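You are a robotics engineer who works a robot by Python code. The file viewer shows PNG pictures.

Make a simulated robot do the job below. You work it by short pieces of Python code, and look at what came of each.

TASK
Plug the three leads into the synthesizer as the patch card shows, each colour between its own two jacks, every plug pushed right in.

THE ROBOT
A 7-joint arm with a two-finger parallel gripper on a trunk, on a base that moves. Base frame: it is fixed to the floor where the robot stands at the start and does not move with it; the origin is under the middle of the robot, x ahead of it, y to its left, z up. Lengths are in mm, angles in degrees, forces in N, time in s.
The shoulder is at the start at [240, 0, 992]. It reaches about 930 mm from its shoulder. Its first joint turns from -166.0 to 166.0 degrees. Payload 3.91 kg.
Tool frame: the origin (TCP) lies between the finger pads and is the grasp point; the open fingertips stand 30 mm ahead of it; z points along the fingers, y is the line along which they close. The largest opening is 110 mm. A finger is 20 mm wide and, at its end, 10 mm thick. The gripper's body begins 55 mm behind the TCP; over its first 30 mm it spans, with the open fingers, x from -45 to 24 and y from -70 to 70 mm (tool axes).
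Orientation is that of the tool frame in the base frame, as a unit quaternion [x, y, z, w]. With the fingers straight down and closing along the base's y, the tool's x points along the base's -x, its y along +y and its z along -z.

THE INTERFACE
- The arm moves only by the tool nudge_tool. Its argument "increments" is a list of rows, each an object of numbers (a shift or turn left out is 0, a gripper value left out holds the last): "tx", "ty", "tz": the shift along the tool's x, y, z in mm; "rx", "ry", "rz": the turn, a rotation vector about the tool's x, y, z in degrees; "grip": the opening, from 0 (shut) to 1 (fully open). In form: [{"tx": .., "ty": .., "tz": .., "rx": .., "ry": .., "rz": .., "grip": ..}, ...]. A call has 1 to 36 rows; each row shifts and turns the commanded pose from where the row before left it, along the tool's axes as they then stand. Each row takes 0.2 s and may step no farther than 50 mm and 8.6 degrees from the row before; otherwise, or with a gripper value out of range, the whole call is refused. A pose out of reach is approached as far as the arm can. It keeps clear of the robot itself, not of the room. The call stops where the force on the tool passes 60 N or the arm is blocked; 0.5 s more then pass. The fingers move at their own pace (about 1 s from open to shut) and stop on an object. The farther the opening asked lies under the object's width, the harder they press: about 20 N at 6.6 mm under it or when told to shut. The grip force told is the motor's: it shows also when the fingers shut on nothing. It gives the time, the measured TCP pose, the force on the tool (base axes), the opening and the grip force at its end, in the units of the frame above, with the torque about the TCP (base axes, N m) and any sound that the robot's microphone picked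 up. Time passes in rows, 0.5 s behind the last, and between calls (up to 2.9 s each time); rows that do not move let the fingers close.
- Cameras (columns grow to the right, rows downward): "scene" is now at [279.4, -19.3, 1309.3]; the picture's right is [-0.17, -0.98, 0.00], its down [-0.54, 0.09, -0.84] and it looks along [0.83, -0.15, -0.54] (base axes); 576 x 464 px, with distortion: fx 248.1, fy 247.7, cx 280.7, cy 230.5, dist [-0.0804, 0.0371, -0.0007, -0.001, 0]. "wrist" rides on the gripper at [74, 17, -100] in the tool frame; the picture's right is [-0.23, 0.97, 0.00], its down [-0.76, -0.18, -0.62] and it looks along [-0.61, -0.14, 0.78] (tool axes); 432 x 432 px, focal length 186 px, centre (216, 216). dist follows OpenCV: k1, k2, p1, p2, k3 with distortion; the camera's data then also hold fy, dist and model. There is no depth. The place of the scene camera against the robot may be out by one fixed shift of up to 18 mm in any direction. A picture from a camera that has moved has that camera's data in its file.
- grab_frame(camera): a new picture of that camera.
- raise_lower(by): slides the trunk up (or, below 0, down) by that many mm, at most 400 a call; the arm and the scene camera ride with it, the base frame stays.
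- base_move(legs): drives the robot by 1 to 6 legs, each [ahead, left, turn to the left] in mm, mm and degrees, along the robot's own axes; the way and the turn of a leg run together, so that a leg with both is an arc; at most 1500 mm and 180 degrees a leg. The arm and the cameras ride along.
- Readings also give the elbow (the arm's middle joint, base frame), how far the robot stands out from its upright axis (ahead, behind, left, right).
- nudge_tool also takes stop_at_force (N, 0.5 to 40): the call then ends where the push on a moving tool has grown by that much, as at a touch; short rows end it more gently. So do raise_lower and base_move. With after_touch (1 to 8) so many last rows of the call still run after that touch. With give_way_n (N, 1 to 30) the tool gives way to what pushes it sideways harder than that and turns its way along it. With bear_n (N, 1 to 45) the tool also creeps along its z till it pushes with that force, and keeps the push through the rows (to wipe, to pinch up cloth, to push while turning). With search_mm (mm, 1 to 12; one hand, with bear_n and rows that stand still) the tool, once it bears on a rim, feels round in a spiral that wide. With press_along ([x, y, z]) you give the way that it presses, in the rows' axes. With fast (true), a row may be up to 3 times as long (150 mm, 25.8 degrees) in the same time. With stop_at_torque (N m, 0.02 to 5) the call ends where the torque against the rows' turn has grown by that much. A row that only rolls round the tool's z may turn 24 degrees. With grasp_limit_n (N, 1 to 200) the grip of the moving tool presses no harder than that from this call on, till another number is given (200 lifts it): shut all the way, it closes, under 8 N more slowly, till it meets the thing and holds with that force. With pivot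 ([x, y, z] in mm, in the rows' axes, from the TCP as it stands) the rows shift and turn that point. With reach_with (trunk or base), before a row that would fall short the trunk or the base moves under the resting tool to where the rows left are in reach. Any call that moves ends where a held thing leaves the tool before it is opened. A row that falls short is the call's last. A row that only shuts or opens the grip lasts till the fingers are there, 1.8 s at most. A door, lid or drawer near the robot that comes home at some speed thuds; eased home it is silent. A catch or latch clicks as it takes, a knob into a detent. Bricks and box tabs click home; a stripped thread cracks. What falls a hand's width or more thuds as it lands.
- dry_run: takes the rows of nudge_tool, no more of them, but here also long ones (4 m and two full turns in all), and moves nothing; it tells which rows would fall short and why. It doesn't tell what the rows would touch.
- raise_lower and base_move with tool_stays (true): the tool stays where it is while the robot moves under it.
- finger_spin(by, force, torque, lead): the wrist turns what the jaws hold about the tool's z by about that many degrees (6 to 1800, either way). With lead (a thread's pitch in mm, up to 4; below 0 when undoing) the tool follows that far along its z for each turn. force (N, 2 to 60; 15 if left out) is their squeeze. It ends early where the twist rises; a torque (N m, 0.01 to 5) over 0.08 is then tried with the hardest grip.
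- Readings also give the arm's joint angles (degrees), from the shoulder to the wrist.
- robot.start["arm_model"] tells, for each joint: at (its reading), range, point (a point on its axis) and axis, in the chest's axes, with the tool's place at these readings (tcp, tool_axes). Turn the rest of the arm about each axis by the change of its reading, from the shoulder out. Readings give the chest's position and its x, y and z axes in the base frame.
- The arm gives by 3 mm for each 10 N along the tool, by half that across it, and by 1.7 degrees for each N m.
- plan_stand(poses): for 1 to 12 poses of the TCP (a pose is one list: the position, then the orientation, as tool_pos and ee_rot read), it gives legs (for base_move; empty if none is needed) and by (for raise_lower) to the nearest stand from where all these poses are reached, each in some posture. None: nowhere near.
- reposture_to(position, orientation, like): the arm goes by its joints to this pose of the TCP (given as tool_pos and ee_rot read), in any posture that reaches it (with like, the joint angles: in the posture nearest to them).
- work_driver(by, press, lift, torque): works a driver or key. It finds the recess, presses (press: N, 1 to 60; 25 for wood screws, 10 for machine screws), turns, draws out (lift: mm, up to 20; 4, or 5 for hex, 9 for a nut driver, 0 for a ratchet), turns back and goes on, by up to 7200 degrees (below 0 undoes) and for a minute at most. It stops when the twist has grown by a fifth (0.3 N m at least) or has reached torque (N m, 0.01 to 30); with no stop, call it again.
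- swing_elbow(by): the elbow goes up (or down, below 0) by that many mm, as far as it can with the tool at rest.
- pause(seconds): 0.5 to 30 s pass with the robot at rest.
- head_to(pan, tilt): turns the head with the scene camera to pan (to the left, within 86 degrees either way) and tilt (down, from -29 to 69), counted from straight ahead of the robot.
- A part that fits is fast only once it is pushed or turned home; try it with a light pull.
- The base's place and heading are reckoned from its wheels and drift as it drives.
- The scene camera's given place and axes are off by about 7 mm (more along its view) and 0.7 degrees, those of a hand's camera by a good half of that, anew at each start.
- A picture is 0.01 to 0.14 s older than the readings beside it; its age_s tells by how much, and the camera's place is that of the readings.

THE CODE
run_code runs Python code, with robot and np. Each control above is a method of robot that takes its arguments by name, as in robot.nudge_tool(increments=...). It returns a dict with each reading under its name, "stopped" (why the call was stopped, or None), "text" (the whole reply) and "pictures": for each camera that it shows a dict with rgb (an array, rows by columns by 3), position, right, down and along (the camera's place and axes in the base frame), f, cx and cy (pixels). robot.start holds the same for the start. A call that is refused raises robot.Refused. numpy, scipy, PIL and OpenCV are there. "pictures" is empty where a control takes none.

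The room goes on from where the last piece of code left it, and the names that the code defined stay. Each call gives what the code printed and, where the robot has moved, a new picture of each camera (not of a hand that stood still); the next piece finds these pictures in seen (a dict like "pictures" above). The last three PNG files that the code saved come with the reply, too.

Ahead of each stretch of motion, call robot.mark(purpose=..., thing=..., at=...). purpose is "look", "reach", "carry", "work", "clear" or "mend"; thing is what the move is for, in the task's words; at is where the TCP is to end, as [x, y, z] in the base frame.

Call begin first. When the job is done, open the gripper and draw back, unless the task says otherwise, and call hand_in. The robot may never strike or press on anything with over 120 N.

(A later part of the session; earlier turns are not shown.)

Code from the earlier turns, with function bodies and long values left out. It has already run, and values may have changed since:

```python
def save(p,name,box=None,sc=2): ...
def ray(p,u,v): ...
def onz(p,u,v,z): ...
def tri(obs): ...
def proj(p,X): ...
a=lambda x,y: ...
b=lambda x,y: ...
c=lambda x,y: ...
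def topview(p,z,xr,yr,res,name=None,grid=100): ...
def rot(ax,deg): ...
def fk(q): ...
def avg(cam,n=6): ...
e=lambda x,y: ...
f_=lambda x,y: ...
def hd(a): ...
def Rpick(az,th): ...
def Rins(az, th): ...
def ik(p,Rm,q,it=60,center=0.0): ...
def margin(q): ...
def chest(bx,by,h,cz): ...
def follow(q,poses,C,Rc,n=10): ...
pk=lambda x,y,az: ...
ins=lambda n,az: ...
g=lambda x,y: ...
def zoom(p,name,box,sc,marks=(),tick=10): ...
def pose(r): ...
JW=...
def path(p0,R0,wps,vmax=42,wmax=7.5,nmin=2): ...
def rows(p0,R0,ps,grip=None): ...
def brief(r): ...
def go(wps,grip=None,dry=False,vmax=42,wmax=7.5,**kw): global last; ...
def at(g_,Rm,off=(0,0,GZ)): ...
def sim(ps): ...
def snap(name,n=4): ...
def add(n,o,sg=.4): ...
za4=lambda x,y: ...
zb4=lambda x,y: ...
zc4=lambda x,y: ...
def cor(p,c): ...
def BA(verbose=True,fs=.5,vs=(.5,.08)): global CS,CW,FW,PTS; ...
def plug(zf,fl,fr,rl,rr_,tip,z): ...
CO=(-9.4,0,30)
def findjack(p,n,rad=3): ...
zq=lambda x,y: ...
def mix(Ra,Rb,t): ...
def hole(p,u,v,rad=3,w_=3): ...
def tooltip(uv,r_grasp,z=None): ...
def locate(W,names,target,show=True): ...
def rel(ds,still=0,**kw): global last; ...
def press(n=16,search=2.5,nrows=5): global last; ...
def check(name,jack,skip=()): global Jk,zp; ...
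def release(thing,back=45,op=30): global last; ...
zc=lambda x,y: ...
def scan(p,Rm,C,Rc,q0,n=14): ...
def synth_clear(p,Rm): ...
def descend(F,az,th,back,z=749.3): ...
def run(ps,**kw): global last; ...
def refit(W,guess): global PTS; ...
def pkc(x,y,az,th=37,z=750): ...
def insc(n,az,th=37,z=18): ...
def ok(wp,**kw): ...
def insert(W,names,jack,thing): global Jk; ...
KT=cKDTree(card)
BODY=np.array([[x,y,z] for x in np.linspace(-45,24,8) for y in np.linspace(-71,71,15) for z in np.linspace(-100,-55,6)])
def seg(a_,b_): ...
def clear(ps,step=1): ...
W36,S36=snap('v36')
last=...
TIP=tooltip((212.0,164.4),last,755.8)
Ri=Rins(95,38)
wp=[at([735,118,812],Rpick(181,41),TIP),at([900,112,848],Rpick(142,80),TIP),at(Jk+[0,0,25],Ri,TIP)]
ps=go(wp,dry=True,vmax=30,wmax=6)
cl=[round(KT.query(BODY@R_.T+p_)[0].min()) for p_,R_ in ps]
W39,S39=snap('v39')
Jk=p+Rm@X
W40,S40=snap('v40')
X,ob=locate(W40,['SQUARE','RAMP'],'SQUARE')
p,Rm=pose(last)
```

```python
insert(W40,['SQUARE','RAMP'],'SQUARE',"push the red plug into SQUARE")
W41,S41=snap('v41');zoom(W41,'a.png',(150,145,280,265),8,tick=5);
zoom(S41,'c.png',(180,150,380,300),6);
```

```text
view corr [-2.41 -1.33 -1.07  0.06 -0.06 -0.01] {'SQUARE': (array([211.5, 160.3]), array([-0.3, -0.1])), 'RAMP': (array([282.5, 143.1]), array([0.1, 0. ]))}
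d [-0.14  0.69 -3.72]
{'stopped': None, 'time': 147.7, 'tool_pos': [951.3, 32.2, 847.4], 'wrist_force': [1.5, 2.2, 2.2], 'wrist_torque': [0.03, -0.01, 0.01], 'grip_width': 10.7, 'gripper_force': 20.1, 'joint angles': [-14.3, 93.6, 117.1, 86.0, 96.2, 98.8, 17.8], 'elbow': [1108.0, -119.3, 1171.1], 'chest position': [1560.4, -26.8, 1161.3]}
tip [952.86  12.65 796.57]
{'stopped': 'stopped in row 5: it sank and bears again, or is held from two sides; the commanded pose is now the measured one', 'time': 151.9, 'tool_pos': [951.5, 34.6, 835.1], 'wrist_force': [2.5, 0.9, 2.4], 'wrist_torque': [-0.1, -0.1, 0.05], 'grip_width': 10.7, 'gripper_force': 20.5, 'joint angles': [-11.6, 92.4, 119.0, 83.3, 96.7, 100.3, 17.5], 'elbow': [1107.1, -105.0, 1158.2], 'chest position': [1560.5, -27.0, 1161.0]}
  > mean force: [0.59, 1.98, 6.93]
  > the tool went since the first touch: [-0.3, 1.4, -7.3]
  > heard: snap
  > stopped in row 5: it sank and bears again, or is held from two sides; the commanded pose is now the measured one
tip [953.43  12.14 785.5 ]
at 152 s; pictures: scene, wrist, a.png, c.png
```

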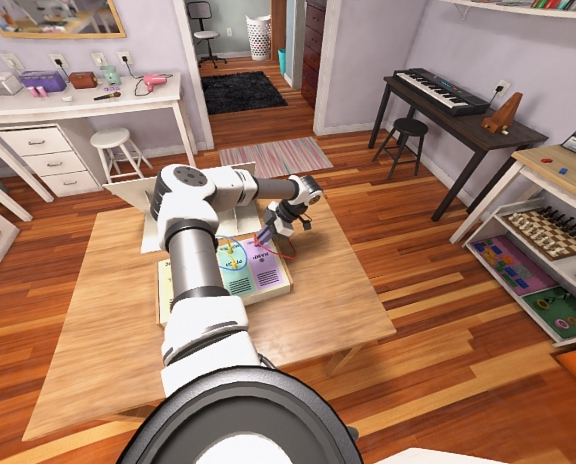

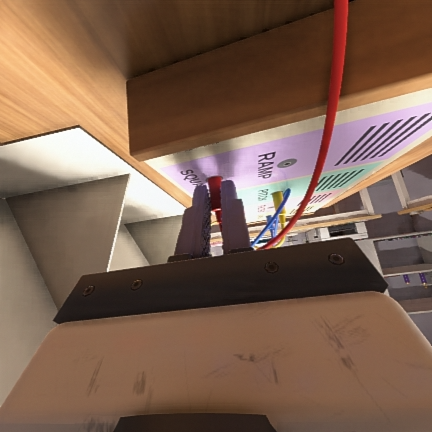

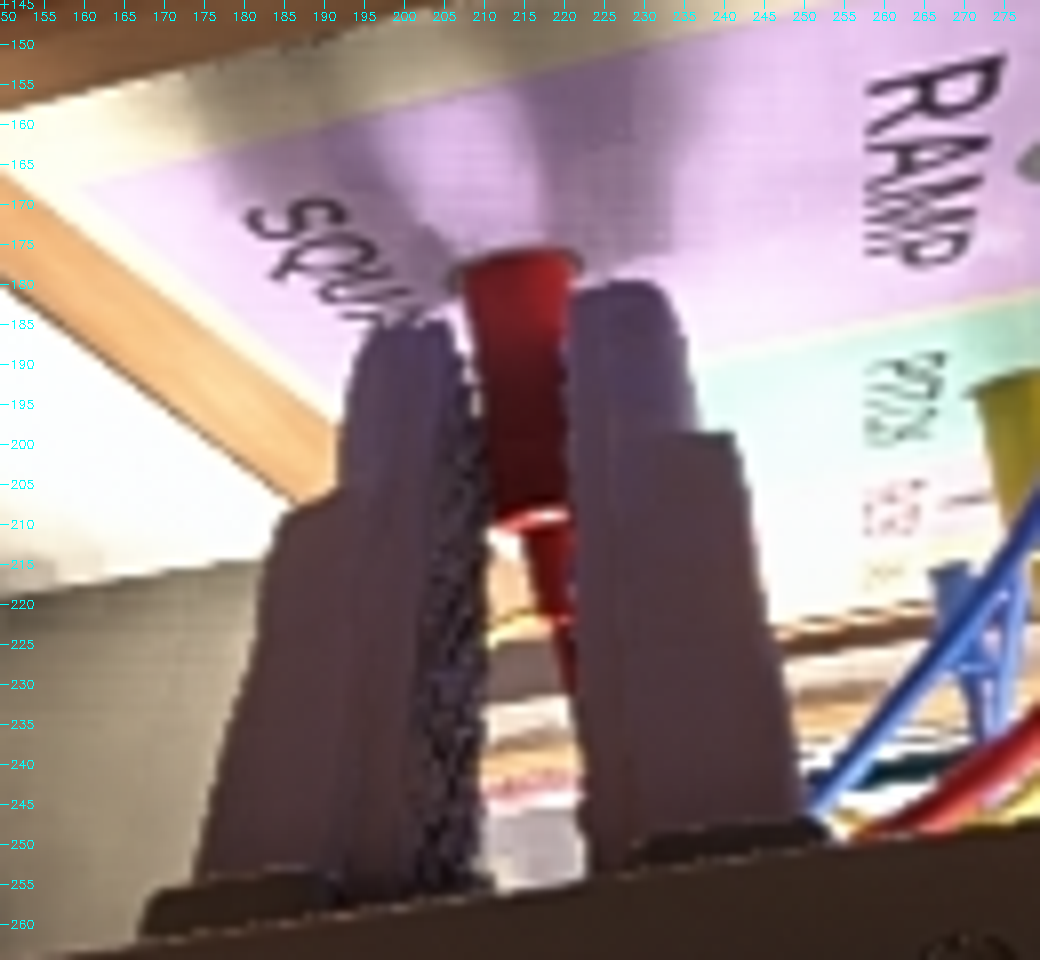

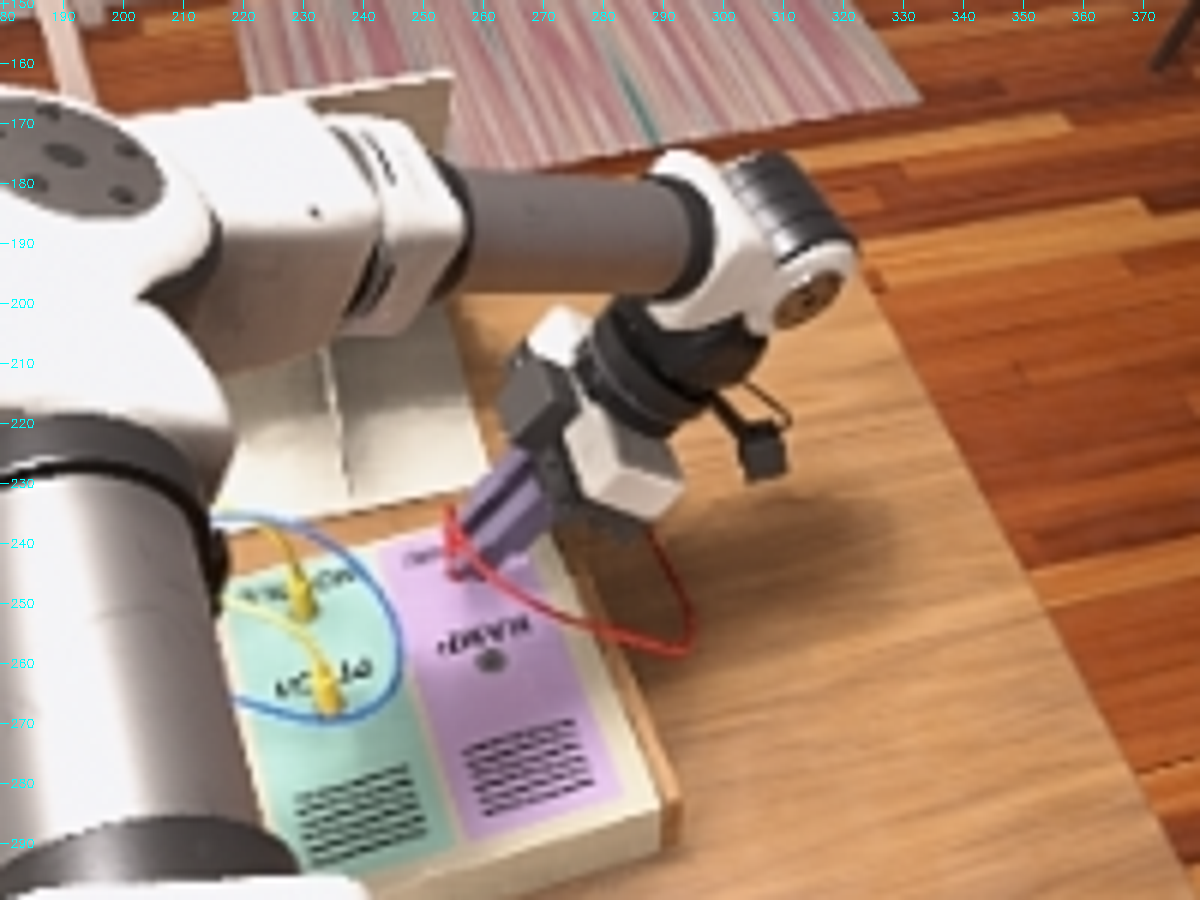

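```python
release("red plug in SQUARE")
W42,S42=snap('v42'); zoom(W42,'b.png',(130,100,350,270),5)
wp=[at([900,125,875],Rpick(142,80),CO),at([775,145,835],Rpick(180,38),CO)]
ps=go(wp,dry=True)
cl=[round(KT.query(BODY@R_.T+p_)[0].min()) for p_,R_ in ps]; print(cl)
assert ok(wp) and min(cl)>30
robot.mark(purpose="reach",thing="second plug of the red lead",at=[float(x) for x in pkc(730,148,180,38)[0]])
go(wp)
W43,S43=snap('v43')
topview(cor(W43,CW),756,(620,820),(20,260),.25,'a.png',25);
```

```text
{'stopped': None, 'time': 153.8, 'tool_pos': [948.8, 61.6, 870.3], 'wrist_force': [0.2, 0.0, 0.3], 'wrist_torque': [-0.01, -0.03, 0.01], 'grip_width': 30.7, 'gripper_force': 0.1, 'joint angles': [-9.3, 94.8, 116.3, 82.9, 94.0, 103.0, 17.4], 'elbow': [1100.7, -91.8, 1175.7], 'chest position': [1560.1, -26.9, 1161.2]}
17 every row is in reach
[85, 81, 79, 78, 75, 72, 67, 60, 53, 54, 56, 58, 62, 63, 64, 66, 67]
{'stopped': None, 'time': 157.6, 'tool_pos': [791.7, 146.5, 859.5], 'wrist_force': [0.1, 0.1, 0.0], 'wrist_torque': [-0.01, -0.03, -0.01], 'grip_width': 30.7, 'gripper_force': 0.0, 'joint angles': [-21.4, 77.0, 102.7, 88.3, 156.5, 62.7, -85.1], 'elbow': [1131.8, -158.0, 1071.6], 'chest position': [1560.1, -26.8, 1161.6]}
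rows 17 err [-1.15  1.5  -1.38] [ 0.05 -0.05  0.1 ]
at 158 s; pictures: scene, wrist, b.png, a.png
```

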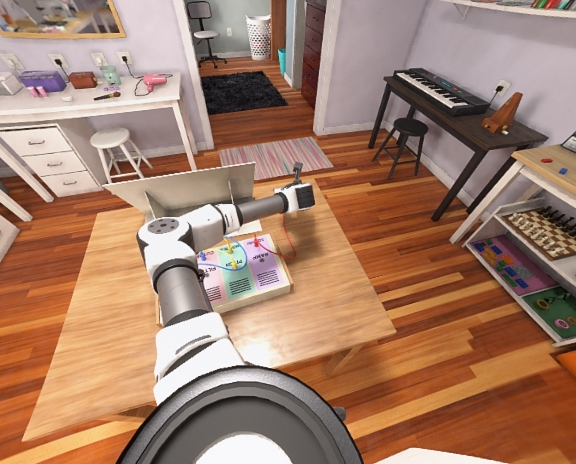

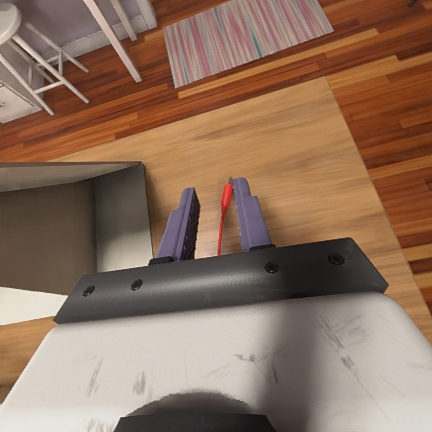

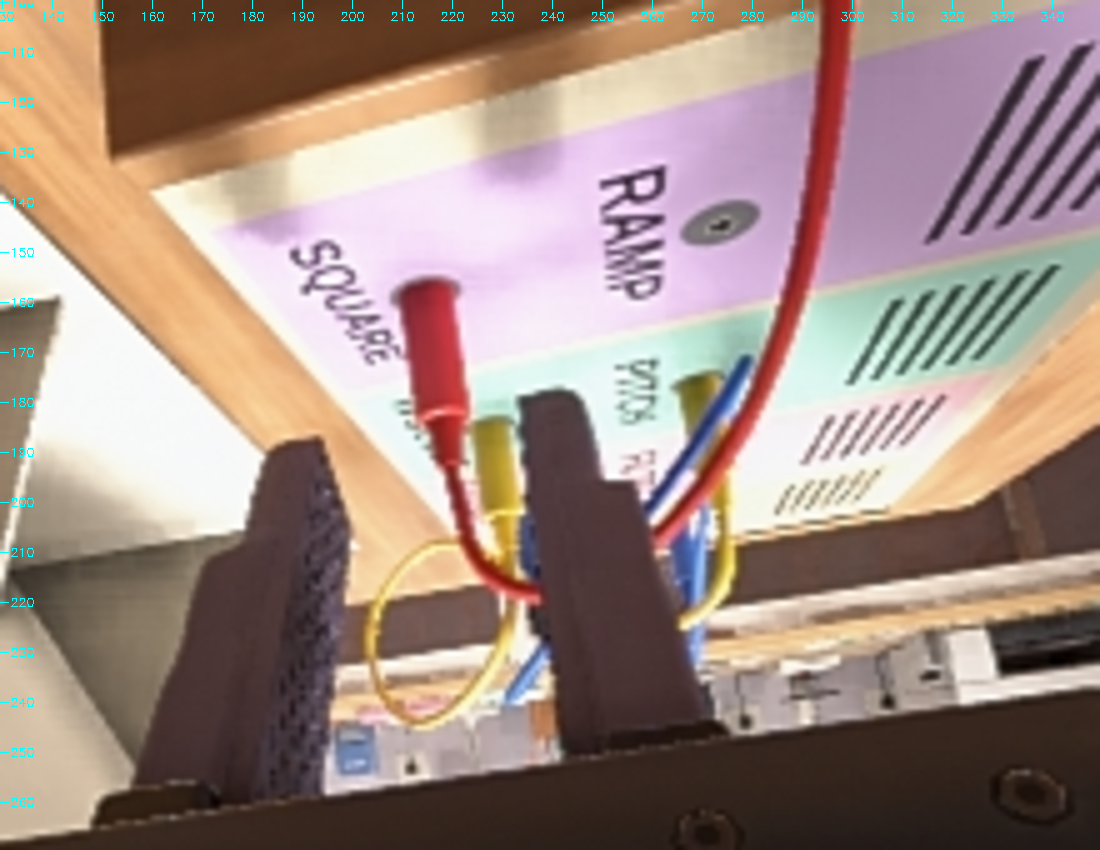

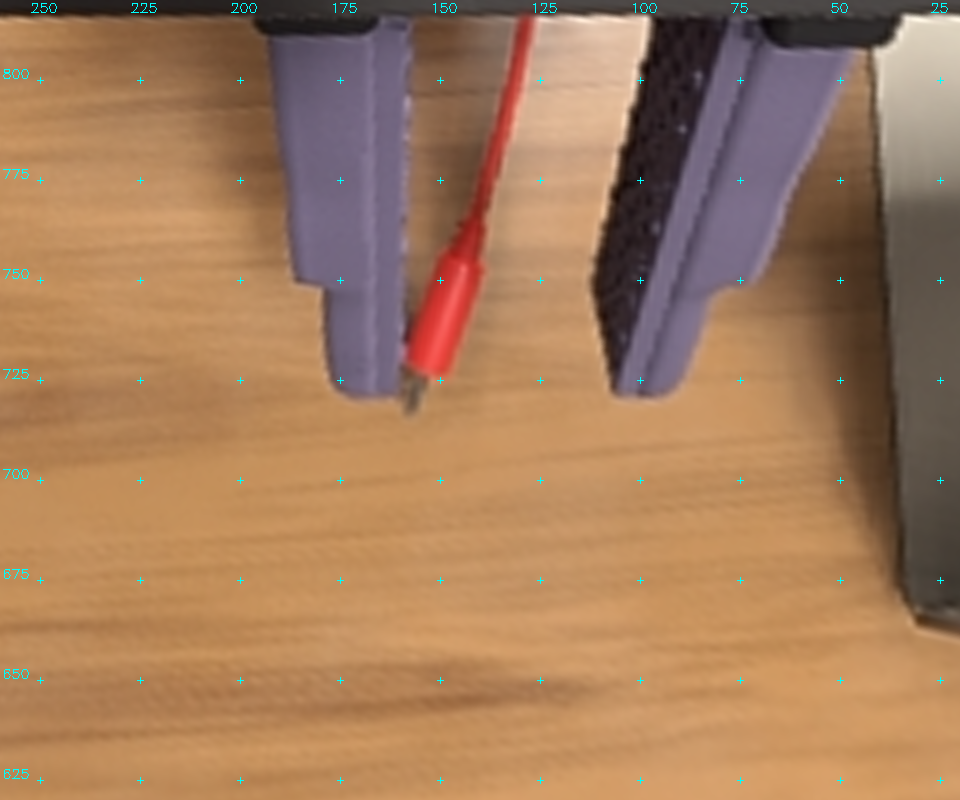

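```python
wp=[pkc(750,147,161,41,775)]
ps=go(wp+[pkc(746,148,161,41,748)],dry=True,vmax=25); clear(ps)
assert ok(wp+[pkc(746,148,161,41,748)],vmax=25)
go(wp,vmax=25)
W44,S44=snap('v44')
zp=zoom(cor(W44,CW),'a.png',(170,145,270,245),10,tick=5)
zoom(S44,'c.png',(160,160,360,310),6);
```

```text
5 every row is in reach
0 True [-22.  78. 104.  87. 155.  58. -83.] C [769. 146. 825.] body 62 cam 94 hand 103 wrist 116 fore 130 synth 68.5
1 True [-22.  78. 106.  83. 153.  48. -77.] C [758. 146. 804.] body 52 cam 89 hand 93 wrist 96 fore 111 synth 65.2
2 True [-22.  77. 109.  79. 149.  39. -70.] C [751. 147. 781.] body 47 cam 86 hand 86 wrist 83 fore 98 synth 58.5
3 True [-21.  75. 109.  75. 148.  35. -67.] C [747. 147. 758.] body 51 cam 88 hand 90 wrist 86 fore 101 synth 52.2
4 True [-21.  74. 109.  73. 149.  34. -67.] C [746. 148. 748.] body 54 cam 89 hand 94 wrist 90 fore 105 synth 51.3
{'stopped': None, 'time': 158.7, 'tool_pos': [766.7, 141.7, 801.8], 'wrist_force': [-0.9, -0.8, 0.1], 'wrist_torque': [0.02, 0.06, -0.01], 'grip_width': 30.7, 'gripper_force': 0.1, 'joint angles': [-21.9, 77.4, 109.2, 77.4, 147.5, 36.0, -67.5], 'elbow': [1130.6, -164.2, 1071.6], 'chest position': [1560.1, -26.9, 1161.3]}
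rows 3 err [1.12 0.06 0.02] [-0.17  0.16 -0.02]
at 159 s; pictures: scene, wrist, a.png, c.png
```

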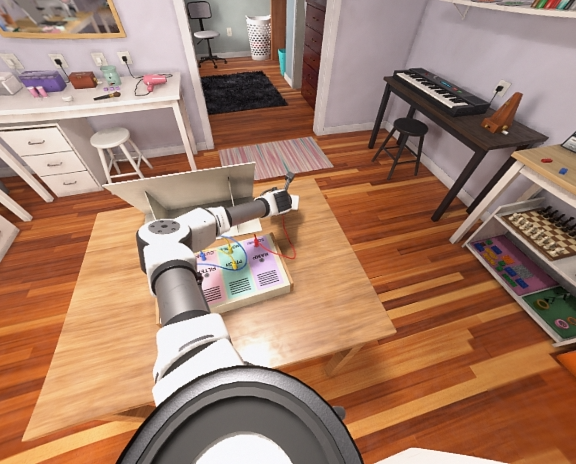

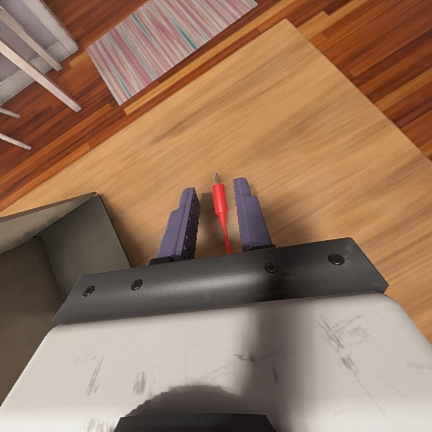

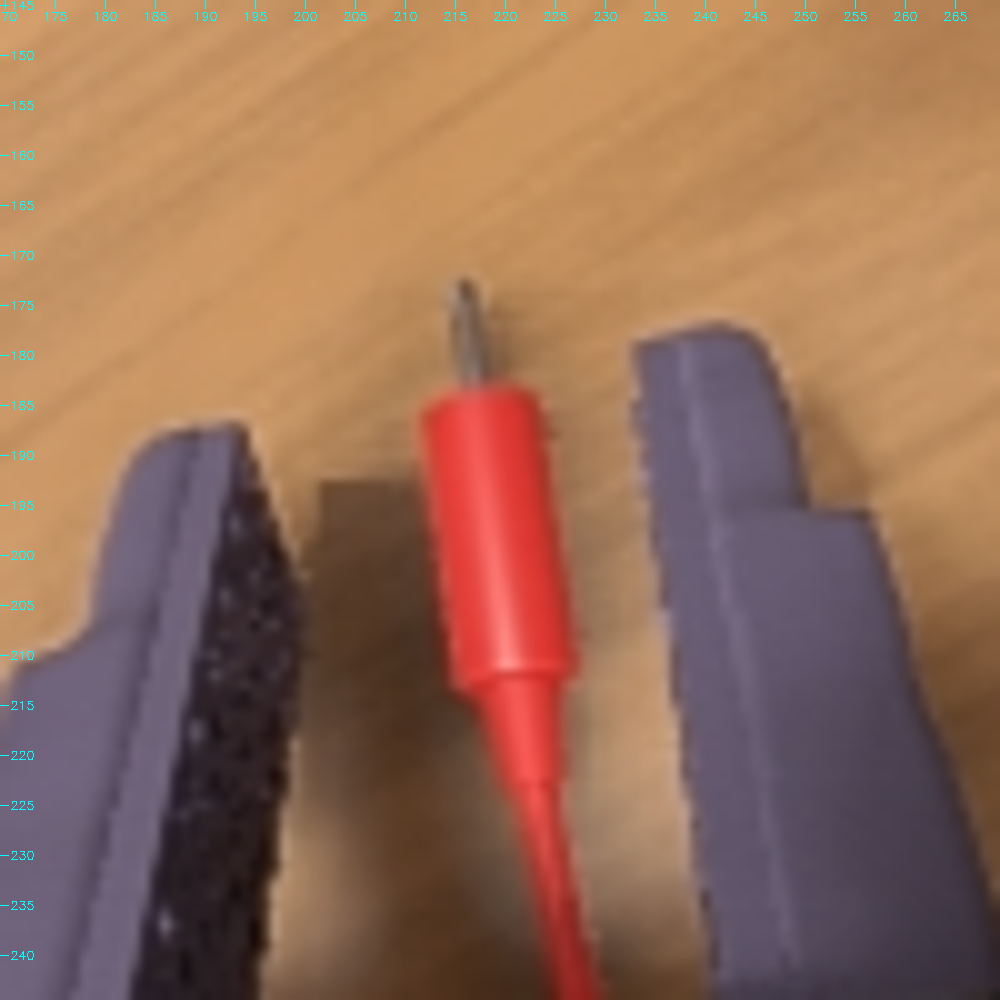

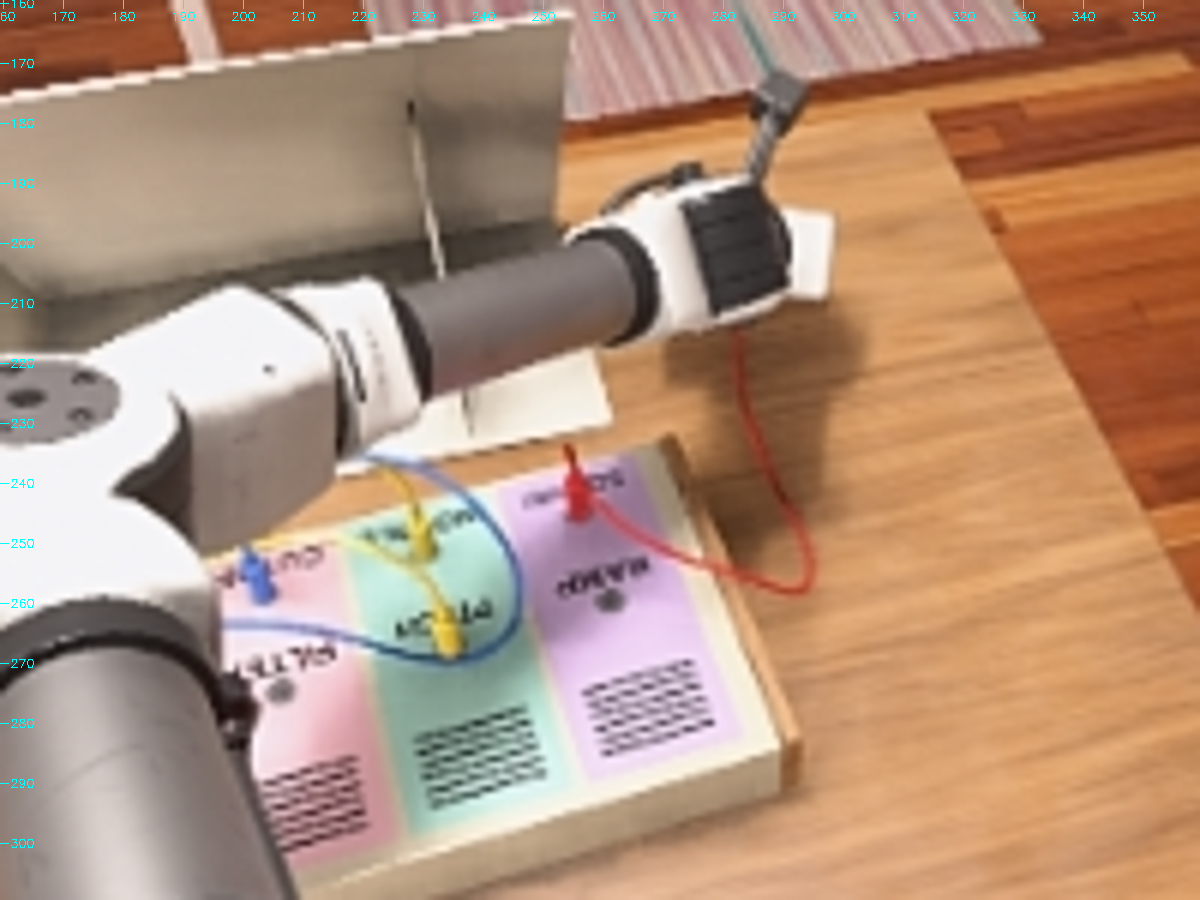

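```python
F,Rr,T,az=plug(zp,(420,412),(538,396),(455,694),(578,676),(464,279),756)
run(descend(F,az,40,18.5,748),stop_at_force=3)
p,Rm=pose(last)
if (p+Rm@CO)[2]<752:
    last=robot.nudge_tool(increments=[{'grip':0}]); brief(last)
W45,S45=snap('v45')
zp=zoom(W45,'a.png',(185,150,255,240),11,marks=[],tick=5)
# shape of the blue arch over FILTER, from two earlier pictures
Wc=cor(W36,CW);Sc=cor(S36,CS)
poly=np.array([(100+x/5-.5,170+y/5-.5) for x,y in [(380,497),(420,478),(470,469),(520,470),(570,479),(620,493),(670,501),(705,490),(730,460)]]); poly=np.concatenate([seg(a_,b_) for a_,b_ in zip(poly[:-1],poly[1:])])
for x,y in [(810,507),(660,508),(580,492),(500,460),(420,418),(340,378),(250,352)]:
    o,d=ray(Wc,x/4-.5,100+y/4-.5); ts=np.arange(120,330,1.); e_=[np.linalg.norm(poly-proj(Sc,o+t*d),axis=1).min() for t in ts]; print((o+ts[np.argmin(e_)]*d).round())
print(PTS['FILTER'])
```

```text
front [729.96 153.43 756.  ] rear [756.4  143.75 756.  ] tip [717.77 158.09 756.  ] dia 11.7 11.8 len 28.2 pin 13.0 az 159.9 159.6
{'stopped': "stopped in row 9: the force on the tool changed by as much as was asked; the commanded pose now lies on the row's line, as far along as the tool got", 'time': 161.3, 'tool_pos': [761.1, 141.9, 776.8], 'wrist_force': [0.0, 0.0, 1.2], 'wrist_torque': [-0.01, 0.02, 0.01], 'grip_width': 30.7, 'gripper_force': 0.2, 'joint angles': [-21.4, 74.1, 109.2, 73.8, 150.5, 32.5, -66.9], 'elbow': [1136.7, -155.4, 1050.2], 'chest position': [1560.2, -26.9, 1161.3]}
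  > stopped in row 9: the force on the tool changed by as much as was asked; the commanded pose now lies on the row's line, as far along as the tool got
corner [745.22 147.81 750.32] err [-2.08  0.81  2.32]
{'stopped': None, 'time': 162.0, 'tool_pos': [761.1, 141.9, 776.8], 'wrist_force': [0.2, 0.6, 0.9], 'wrist_torque': [-0.01, -0.03, 0.0], 'grip_width': 10.8, 'gripper_force': 19.7, 'joint angles': [-21.4, 74.1, 109.2, 73.8, 150.5, 32.5, -66.9], 'elbow': [1136.7, -155.4, 1050.2], 'chest position': [1560.1, -26.9, 1161.3]}
  > mean force: [-0.2, -0.14, -0.13]
[1040. -203.  868.]
[1030. -164.  862.]
[1029. -143.  854.]
[1029. -124.  842.]
[1030. -105.  828.]
[1031.  -86.  814.]
[1033.  -66.  805.]
[1032.59 -145.41  801.03]
at 162 s; pictures: scene, wrist, a.png
```

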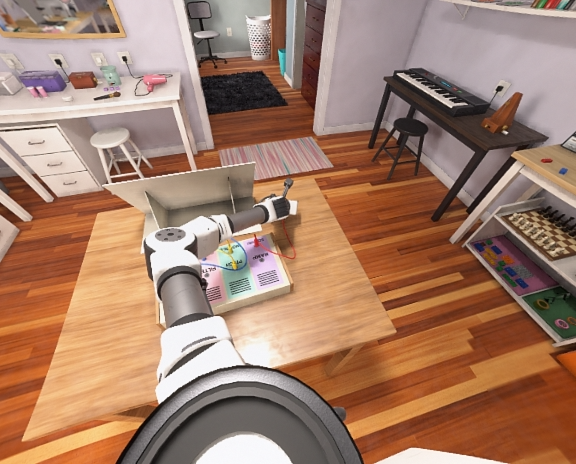

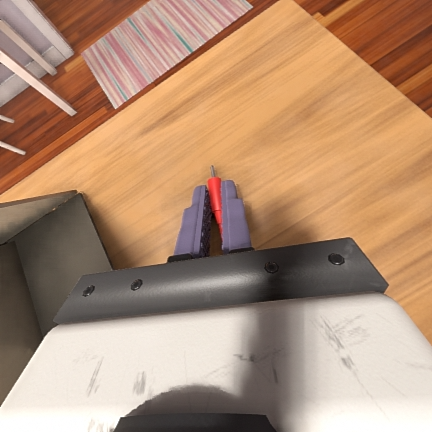

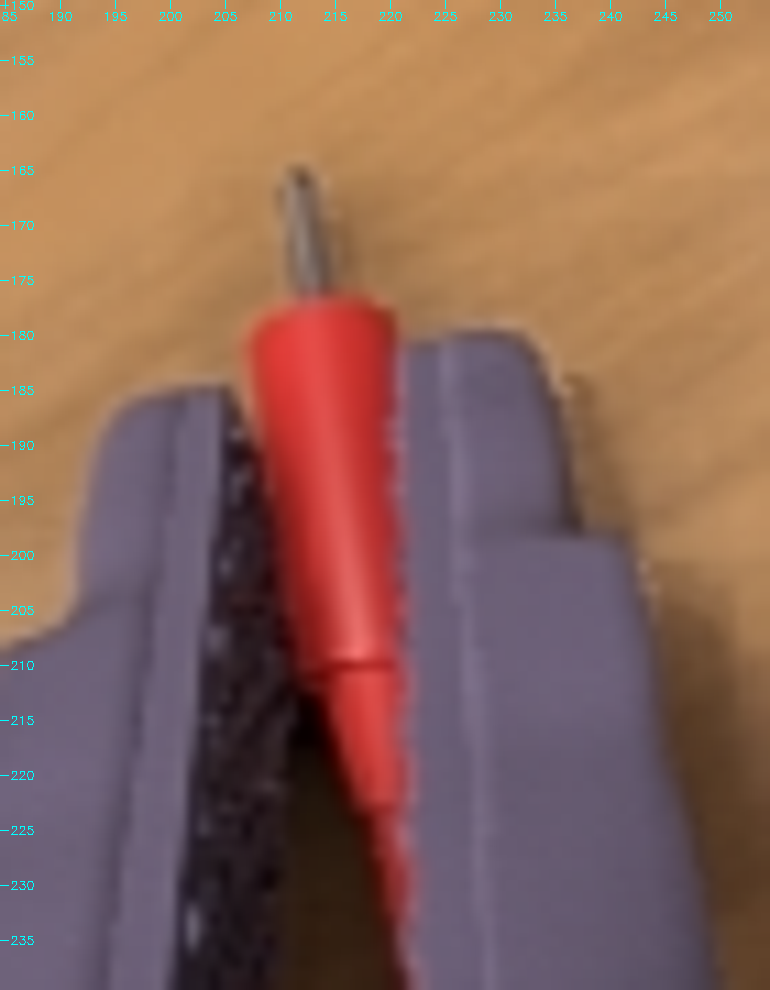

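```python
TIP=tooltip((211.6,164.6),last,756); print(TIP)
p,Rm=pose(last); Ri=Rins(12,40); Jk=PTS['FILTER']
wp=[at([765,178,820],Rpick(152,46),TIP),at([925,250,920],Rpick(100,70),TIP),at([1100,130,965],Rpick(50,98),TIP),at([1105,-70,900],Rpick(20,118),TIP),at(Jk+[48,6,22],Ri,TIP)]
ps=go(wp,dry=True,vmax=38,wmax=7); sim(ps)
cl=[round(KT.query(BODY@R_.T+p_)[0].min()) for p_,R_ in ps]; print(cl)
print([round(float(np.linalg.norm(p_+R_@[0,0,20]-PTS['SQUARE']-[0,0,40]))) for p_,R_ in ps])
assert ok(wp,vmax=38,wmax=7) and min(cl)>30
robot.mark(purpose="carry",thing="second red plug to the FILTER jack",at=[float(x) for x in at(Jk-[0,0,13],Ri,TIP)[0]])
go(wp,vmax=38,wmax=7)
W46,S46=snap('v46')
zoom(cor(W46,CW),'a.png',(0,60,432,280),3.2,marks=[PTS[n] for n in JW]);
zoom(S46,'c.png',(100,170,340,340),5);
```

```text
[15.65 -0.25 51.03]
29 would fall short: row 25, 26, 27, 28, 29 (row 25: joint 4 at its end (1 is at the shoulder); short by 29.0 mm and 5.0 degrees; another posture of the arm reaches the last pose; with reach_with the robot looks for a place from which the rows are in reach)
2 True [-26.  83. 108.  87. 133.  38. -54.] tcp [805. 156. 844.] wrist [932.  89. 991.] elb [1136. -186. 1107.]
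5 True [-27.  86. 100.  93. 110.  47. -22.] tcp [852. 182. 898.] wrist [ 940.  101. 1064.] elb [1138. -195. 1131.]
8 True [-25.  85.  91.  93.  97.  62.   1.] tcp [893. 209. 938.] wrist [ 939.  128. 1121.] elb [1130. -179. 1129.]
11 True [-22.  86.  86.  94.  89.  76.  17.] tcp [941. 218. 968.] wrist [ 951.  154. 1162.] elb [1123. -163. 1141.]
14 True [-24.  92.  86. 106.  87.  84.  24.] tcp [1009.  197.  994.] wrist [1014.  166. 1197.] elb [1128. -176. 1175.]
17 True [-28.  98.  86. 119.  84.  91.  33.] tcp [1073.  155. 1014.] wrist [1084.  158. 1218.] elb [1142. -199. 1212.]
20 True [-36. 102.  86. 131.  88.  93.  46.] tcp [1101.   94. 1013.] wrist [1135.  121. 1214.] elb [1171. -238. 1236.]
23 True [-59. 101.  93. 146. 109.  87.  68.] tcp [1113.  -22.  975.] wrist [1187.   12. 1163.] elb [1269. -335. 1227.]
24 False [-66. 100.  98. 147. 118.  83.  76.] tcp [1115.  -58.  958.] wrist [1201.  -24. 1141.] elb [1312. -359. 1220.]
25 False [-73.  99. 104. 147. 129.  78.  81.] tcp [1114.  -85.  938.] wrist [1214.  -53. 1114.] elb [1349. -375. 1210.]
26 False [-78.  97. 112. 147. 142.  73.  85.] tcp [1109. -110.  911.] wrist [1223.  -79. 1079.] elb [1379. -386. 1192.]
27 False [-81.  94. 118. 147. 153.  68.  87.] tcp [1104. -127.  885.] wrist [1228.  -99. 1046.] elb [1399. -391. 1172.]
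28 True [-82.  93. 121. 146. 158.  66.  89.] tcp [1101. -135.  872.] wrist [1230. -108. 1029.] elb [1411. -393. 1159.]
[52, 53, 54, 55, 60, 68, 74, 78, 85, 96, 108, 124, 140, 157, 174, 191, 208, 223, 234, 242, 245, 247, 251, 257, 264, 270, 273, 278, 281]
[247, 232, 218, 212, 210, 212, 216, 222, 228, 233, 237, 238, 238, 237, 238, 239, 241, 242, 241, 237, 227, 213, 202, 197, 198, 200, 200, 202, 204]
Traceback (most recent call last):
  File "code65", line 8, in <module>
    assert ok(wp,vmax=38,wmax=7) and min(cl)>30
           ^^^^^^^^^^^^^^^^^^^^^^^^^^^^^^^^^^^^
AssertionError
at 162 s; pictures: scene, wrist
```

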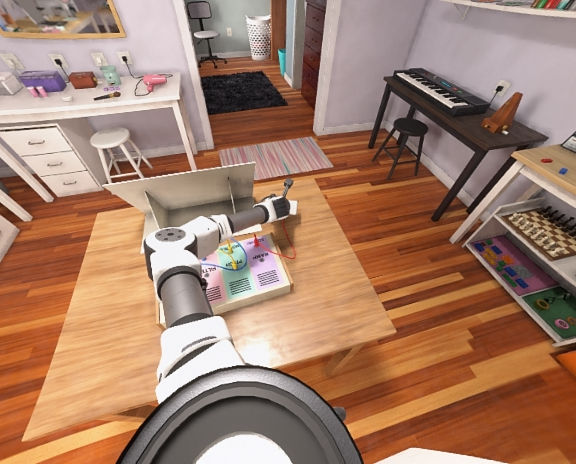

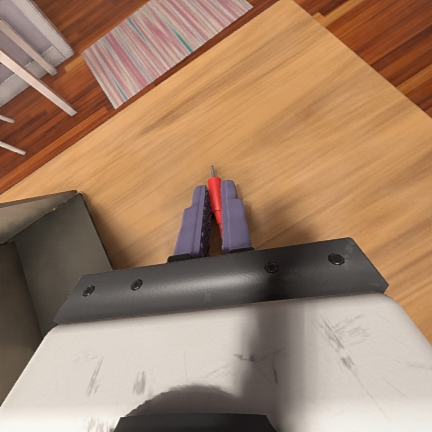

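```python
wp=[at([760,185,820],Rpick(152,46),TIP),at([925,280,930],Rpick(100,70),TIP),at([1095,150,985],Rpick(52,92),TIP),at([1085,-85,910],Rpick(22,106),TIP),at(Jk+[30,4,20],Ri,TIP)]
ps=go(wp,dry=True,vmax=38,wmax=7)
cl=[round(KT.query(BODY@R_.T+p_)[0].min()) for p_,R_ in ps]; print(min(cl))
print([round(float(np.linalg.norm(p_+R_@[0,0,20]-PTS['SQUARE']-[0,0,40]))) for p_,R_ in ps])
assert ok(wp,vmax=38,wmax=7) and min(cl)>30
robot.mark(purpose="carry",thing="second red plug to the FILTER jack",at=[float(x) for x in at(Jk-[0,0,13],Ri,TIP)[0]])
go(wp,vmax=38,wmax=7)
W46,S46=snap('v46')
zoom(cor(W46,CW),'a.png',(0,60,432,280),3.2,marks=[PTS[n] for n in JW]);
zoom(S46,'c.png',(100,170,340,340),5);
```

```text
31 every row is in reach
53
[249, 237, 227, 223, 224, 229, 236, 245, 253, 261, 266, 269, 269, 268, 267, 267, 267, 265, 261, 251, 235, 217, 202, 193, 191, 192, 192, 192, 193, 194, 194]
{'stopped': None, 'time': 168.6, 'tool_pos': [1083.4, -139.4, 868.3], 'wrist_force': [-0.1, -0.2, -0.1], 'wrist_torque': [0.01, 0.01, 0.01], 'grip_width': 10.7, 'gripper_force': 19.8, 'joint angles': [-80.1, 93.8, 120.4, 143.5, 156.2, 64.1, 88.1], 'elbow': [1395.9, -389.5, 1166.4], 'chest position': [1560.1, -26.9, 1160.9]}
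rows 31 err [ 0.4  -2.07 -1.88] [ 0.24 -0.22  0.02]
at 169 s; pictures: scene, wrist, a.png, c.png
```

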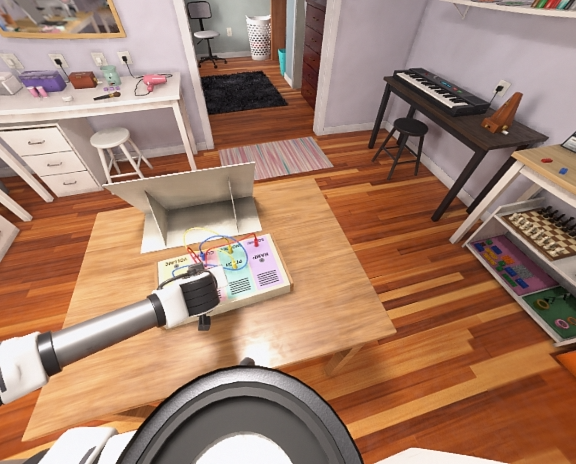

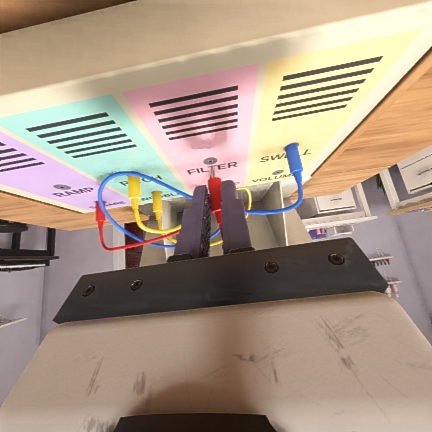

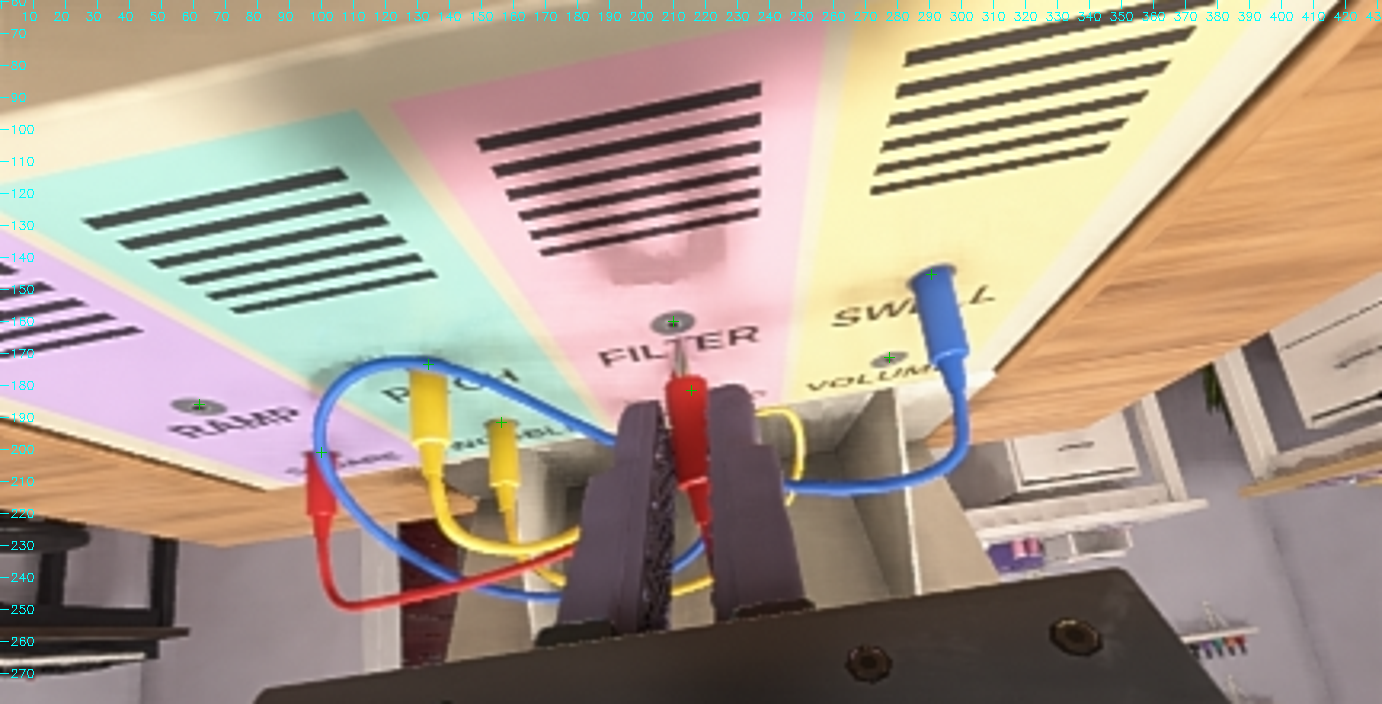

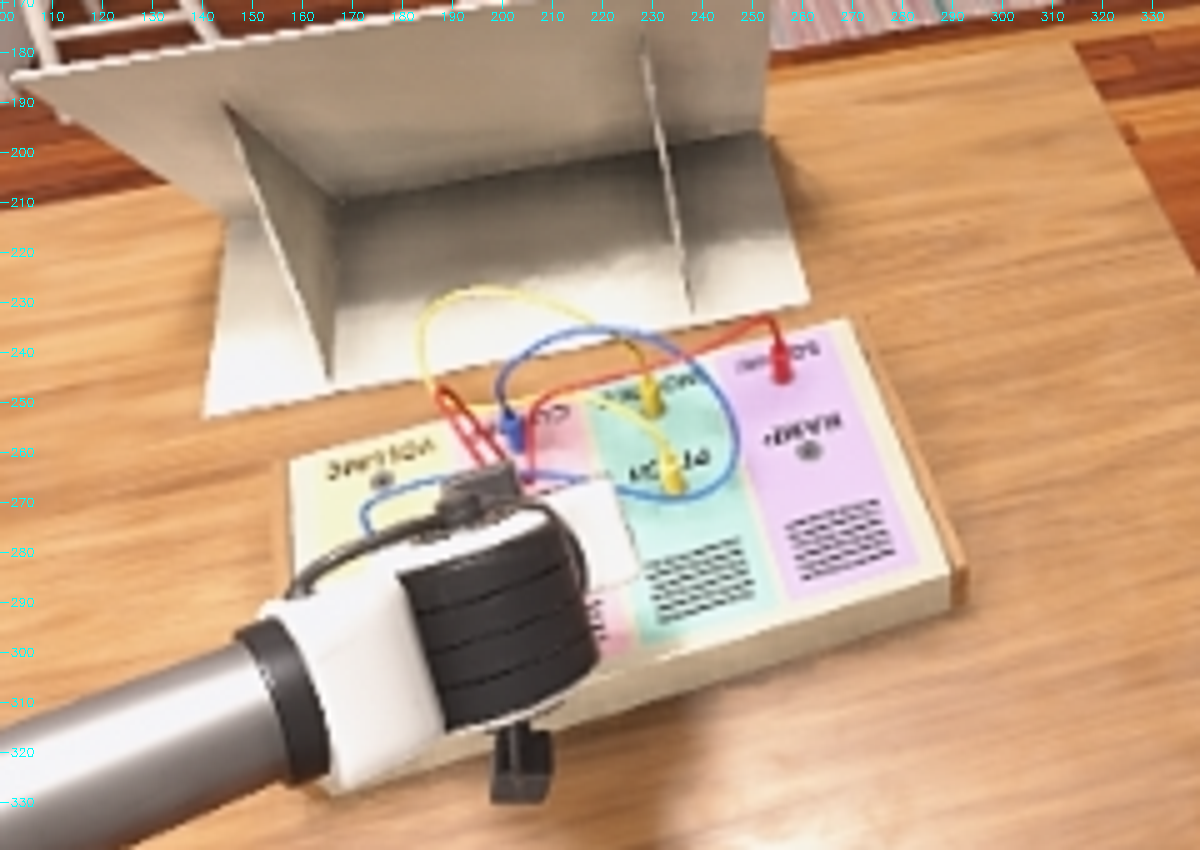

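```python
X,ob=locate(W46,['FILTER','RAMP','VOLUME'],'FILTER'); p,Rm=pose(last); Jk=p+Rm@X; print(Jk,p+Rm@TIP)
go([at(Jk+[18,2,9],Ri,TIP),at(Jk+[0,0,4.5],Ri,TIP)],vmax=9)
W47,S47=snap('v47')
X,ob=locate(W47,['FILTER','RAMP','VOLUME'],'FILTER'); p,Rm=pose(last); print(Rm@(X-TIP))
zoom(cor(W47,CW),'a.png',(20,120,340,270),4.2,marks=[(211.6,164.6)]+list(ob.values()));
zoom(cor(W47,CW),'b.png',(175,140,255,230),10,marks=[(211.6,164.6)],tick=5);
```

```text
view corr [ 0.07 -0.93 -0.13  0.04  0.03  0.06] {'FILTER': (array([209.9, 161. ]), array([-0.1, -0. ])), 'RAMP': (array([ 61.6, 187. ]), array([ 0. , -0.1])), 'VOLUME': (array([277.1, 172. ]), array([0.1, 0.1]))}
[1032.59 -144.31  798.7 ] [1063.19 -143.28  819.05]
{'stopped': None, 'time': 170.2, 'tool_pos': [1052.4, -139.3, 853.2], 'wrist_force': [-0.3, 0.0, -0.2], 'wrist_torque': [0.02, -0.02, 0.01], 'grip_width': 10.7, 'gripper_force': 20.0, 'joint angles': [-75.9, 91.5, 120.6, 137.7, 156.5, 63.3, 88.3], 'elbow': [1371.9, -383.6, 1148.7], 'chest position': [1560.1, -26.9, 1160.9]}
rows 5 err [-0.6   0.93  0.85] [-0.27  0.19  0.06]
view corr [-0.4  -0.88 -0.58  0.04 -0.02  0.08] {'FILTER': (array([212. , 159.7]), array([-0.1,  0.1])), 'RAMP': (array([ 34.2, 192. ]), array([-0. , -0.2])), 'VOLUME': (array([289.3, 172. ]), array([0.1, 0. ]))}
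[ 0.86 -0.79 -4.04]
at 170 s; pictures: scene, wrist, a.png, b.png
```

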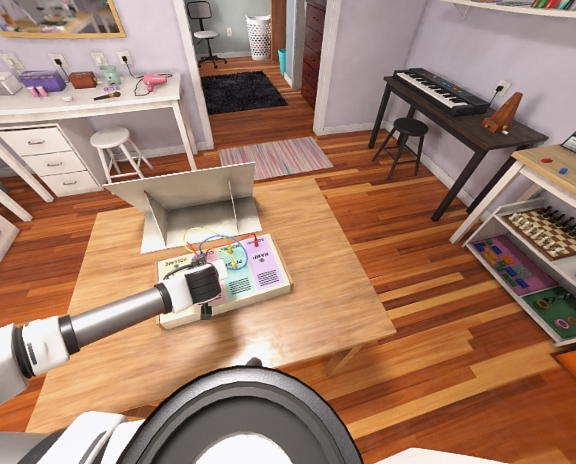

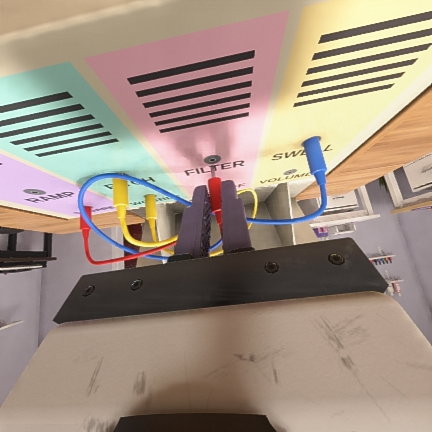

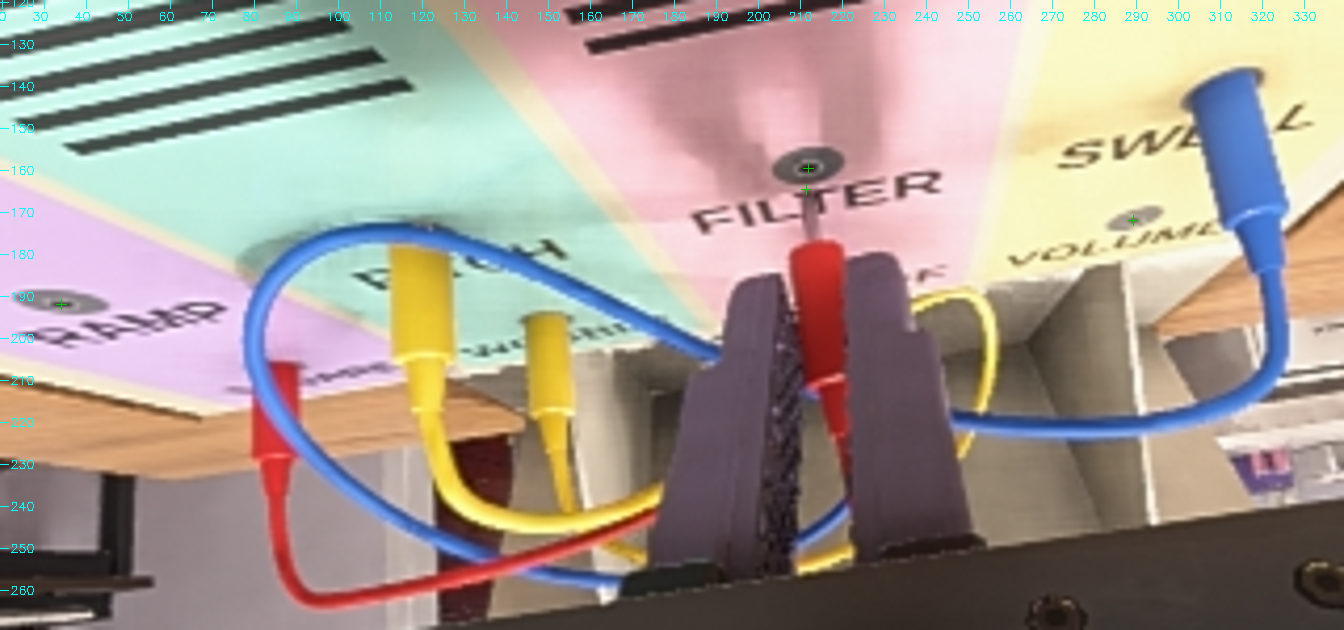

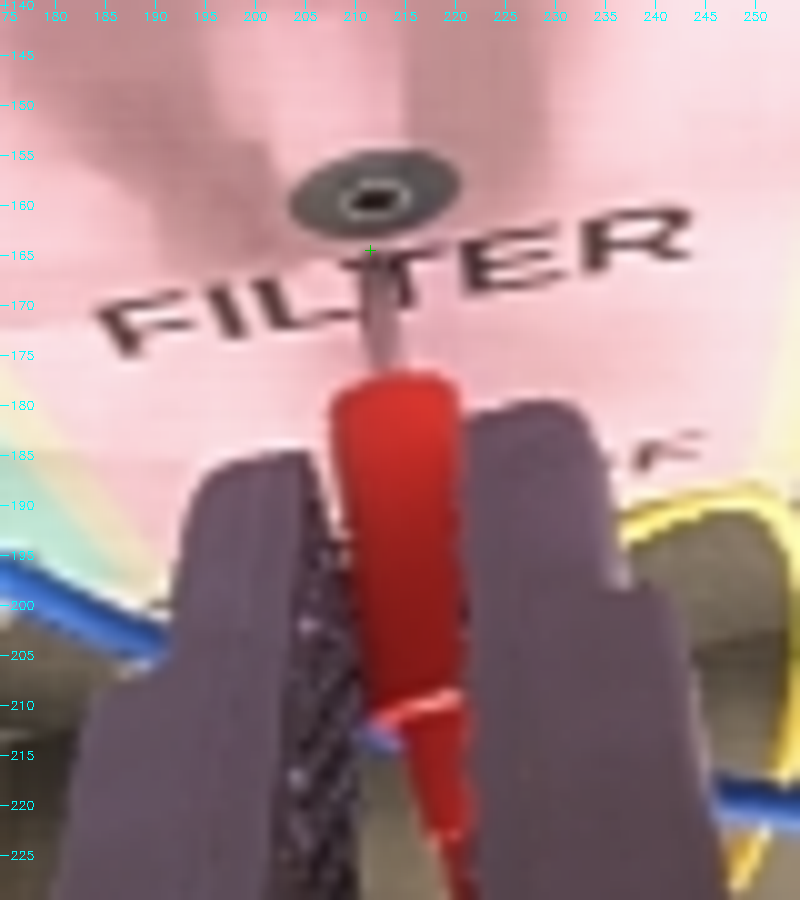

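```python
insert(W47,['FILTER','RAMP','VOLUME'],'FILTER',"push the red plug into FILTER")
W48,S48=snap('v48');zoom(W48,'a.png',(60,135,350,285),4.6);
zoom(S48,'c.png',(130,200,310,330),7);
```

```text
view corr [-0.4  -0.88 -0.58  0.04 -0.02  0.08] {'FILTER': (array([212. , 159.7]), array([-0.1,  0.1])), 'RAMP': (array([ 34.2, 192. ]), array([-0. , -0.2])), 'VOLUME': (array([289.3, 172. ]), array([0.1, 0. ]))}
d [ 0.86 -0.79 -4.04]
{'stopped': "stopped in row 6: the force on the tool changed by as much as was asked; the commanded pose now lies on the row's line, as far along as the tool got", 'time': 172.0, 'tool_pos': [1053.8, -139.3, 848.7], 'wrist_force': [0.6, -0.6, 0.3], 'wrist_torque': [-0.01, 0.0, 0.03], 'grip_width': 10.7, 'gripper_force': 19.7, 'joint angles': [-76.0, 91.0, 121.4, 137.5, 157.5, 63.3, 88.1], 'elbow': [1370.5, -384.0, 1150.3], 'chest position': [1560.2, -26.9, 1160.9]}
  > stopped in row 6: the force on the tool changed by as much as was asked; the commanded pose now lies on the row's line, as far along as the tool got
tip [1033.23 -143.64  799.64]
{'stopped': 'stopped in row 5: it sank and bears again, or is held from two sides; the commanded pose is now the measured one', 'time': 175.5, 'tool_pos': [1056.2, -139.1, 833.6], 'wrist_force': [1.9, -0.3, 1.5], 'wrist_torque': [0.04, -0.07, 0.02], 'grip_width': 10.7, 'gripper_force': 20.4, 'joint angles': [-76.9, 87.9, 124.4, 137.0, 164.8, 63.8, 87.1], 'elbow': [1375.6, -384.0, 1127.6], 'chest position': [1560.4, -27.0, 1160.7]}
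  > mean force: [1.7, -0.34, 6.95]
  > out of reach, approached as far as the arm can: row 5 (row 5: joint 5 at its end (1 is at the shoulder); short by 0.0 mm and 0.0 degrees)
  > the tool went since the first touch: [1.3, -0.1, -13.4]
  > heard: snap
  > stopped in row 5: it sank and bears again, or is held from two sides; the commanded pose is now the measured one
tip [1033.38 -143.87  785.58]
at 176 s; pictures: scene, wrist, a.png, c.png
```

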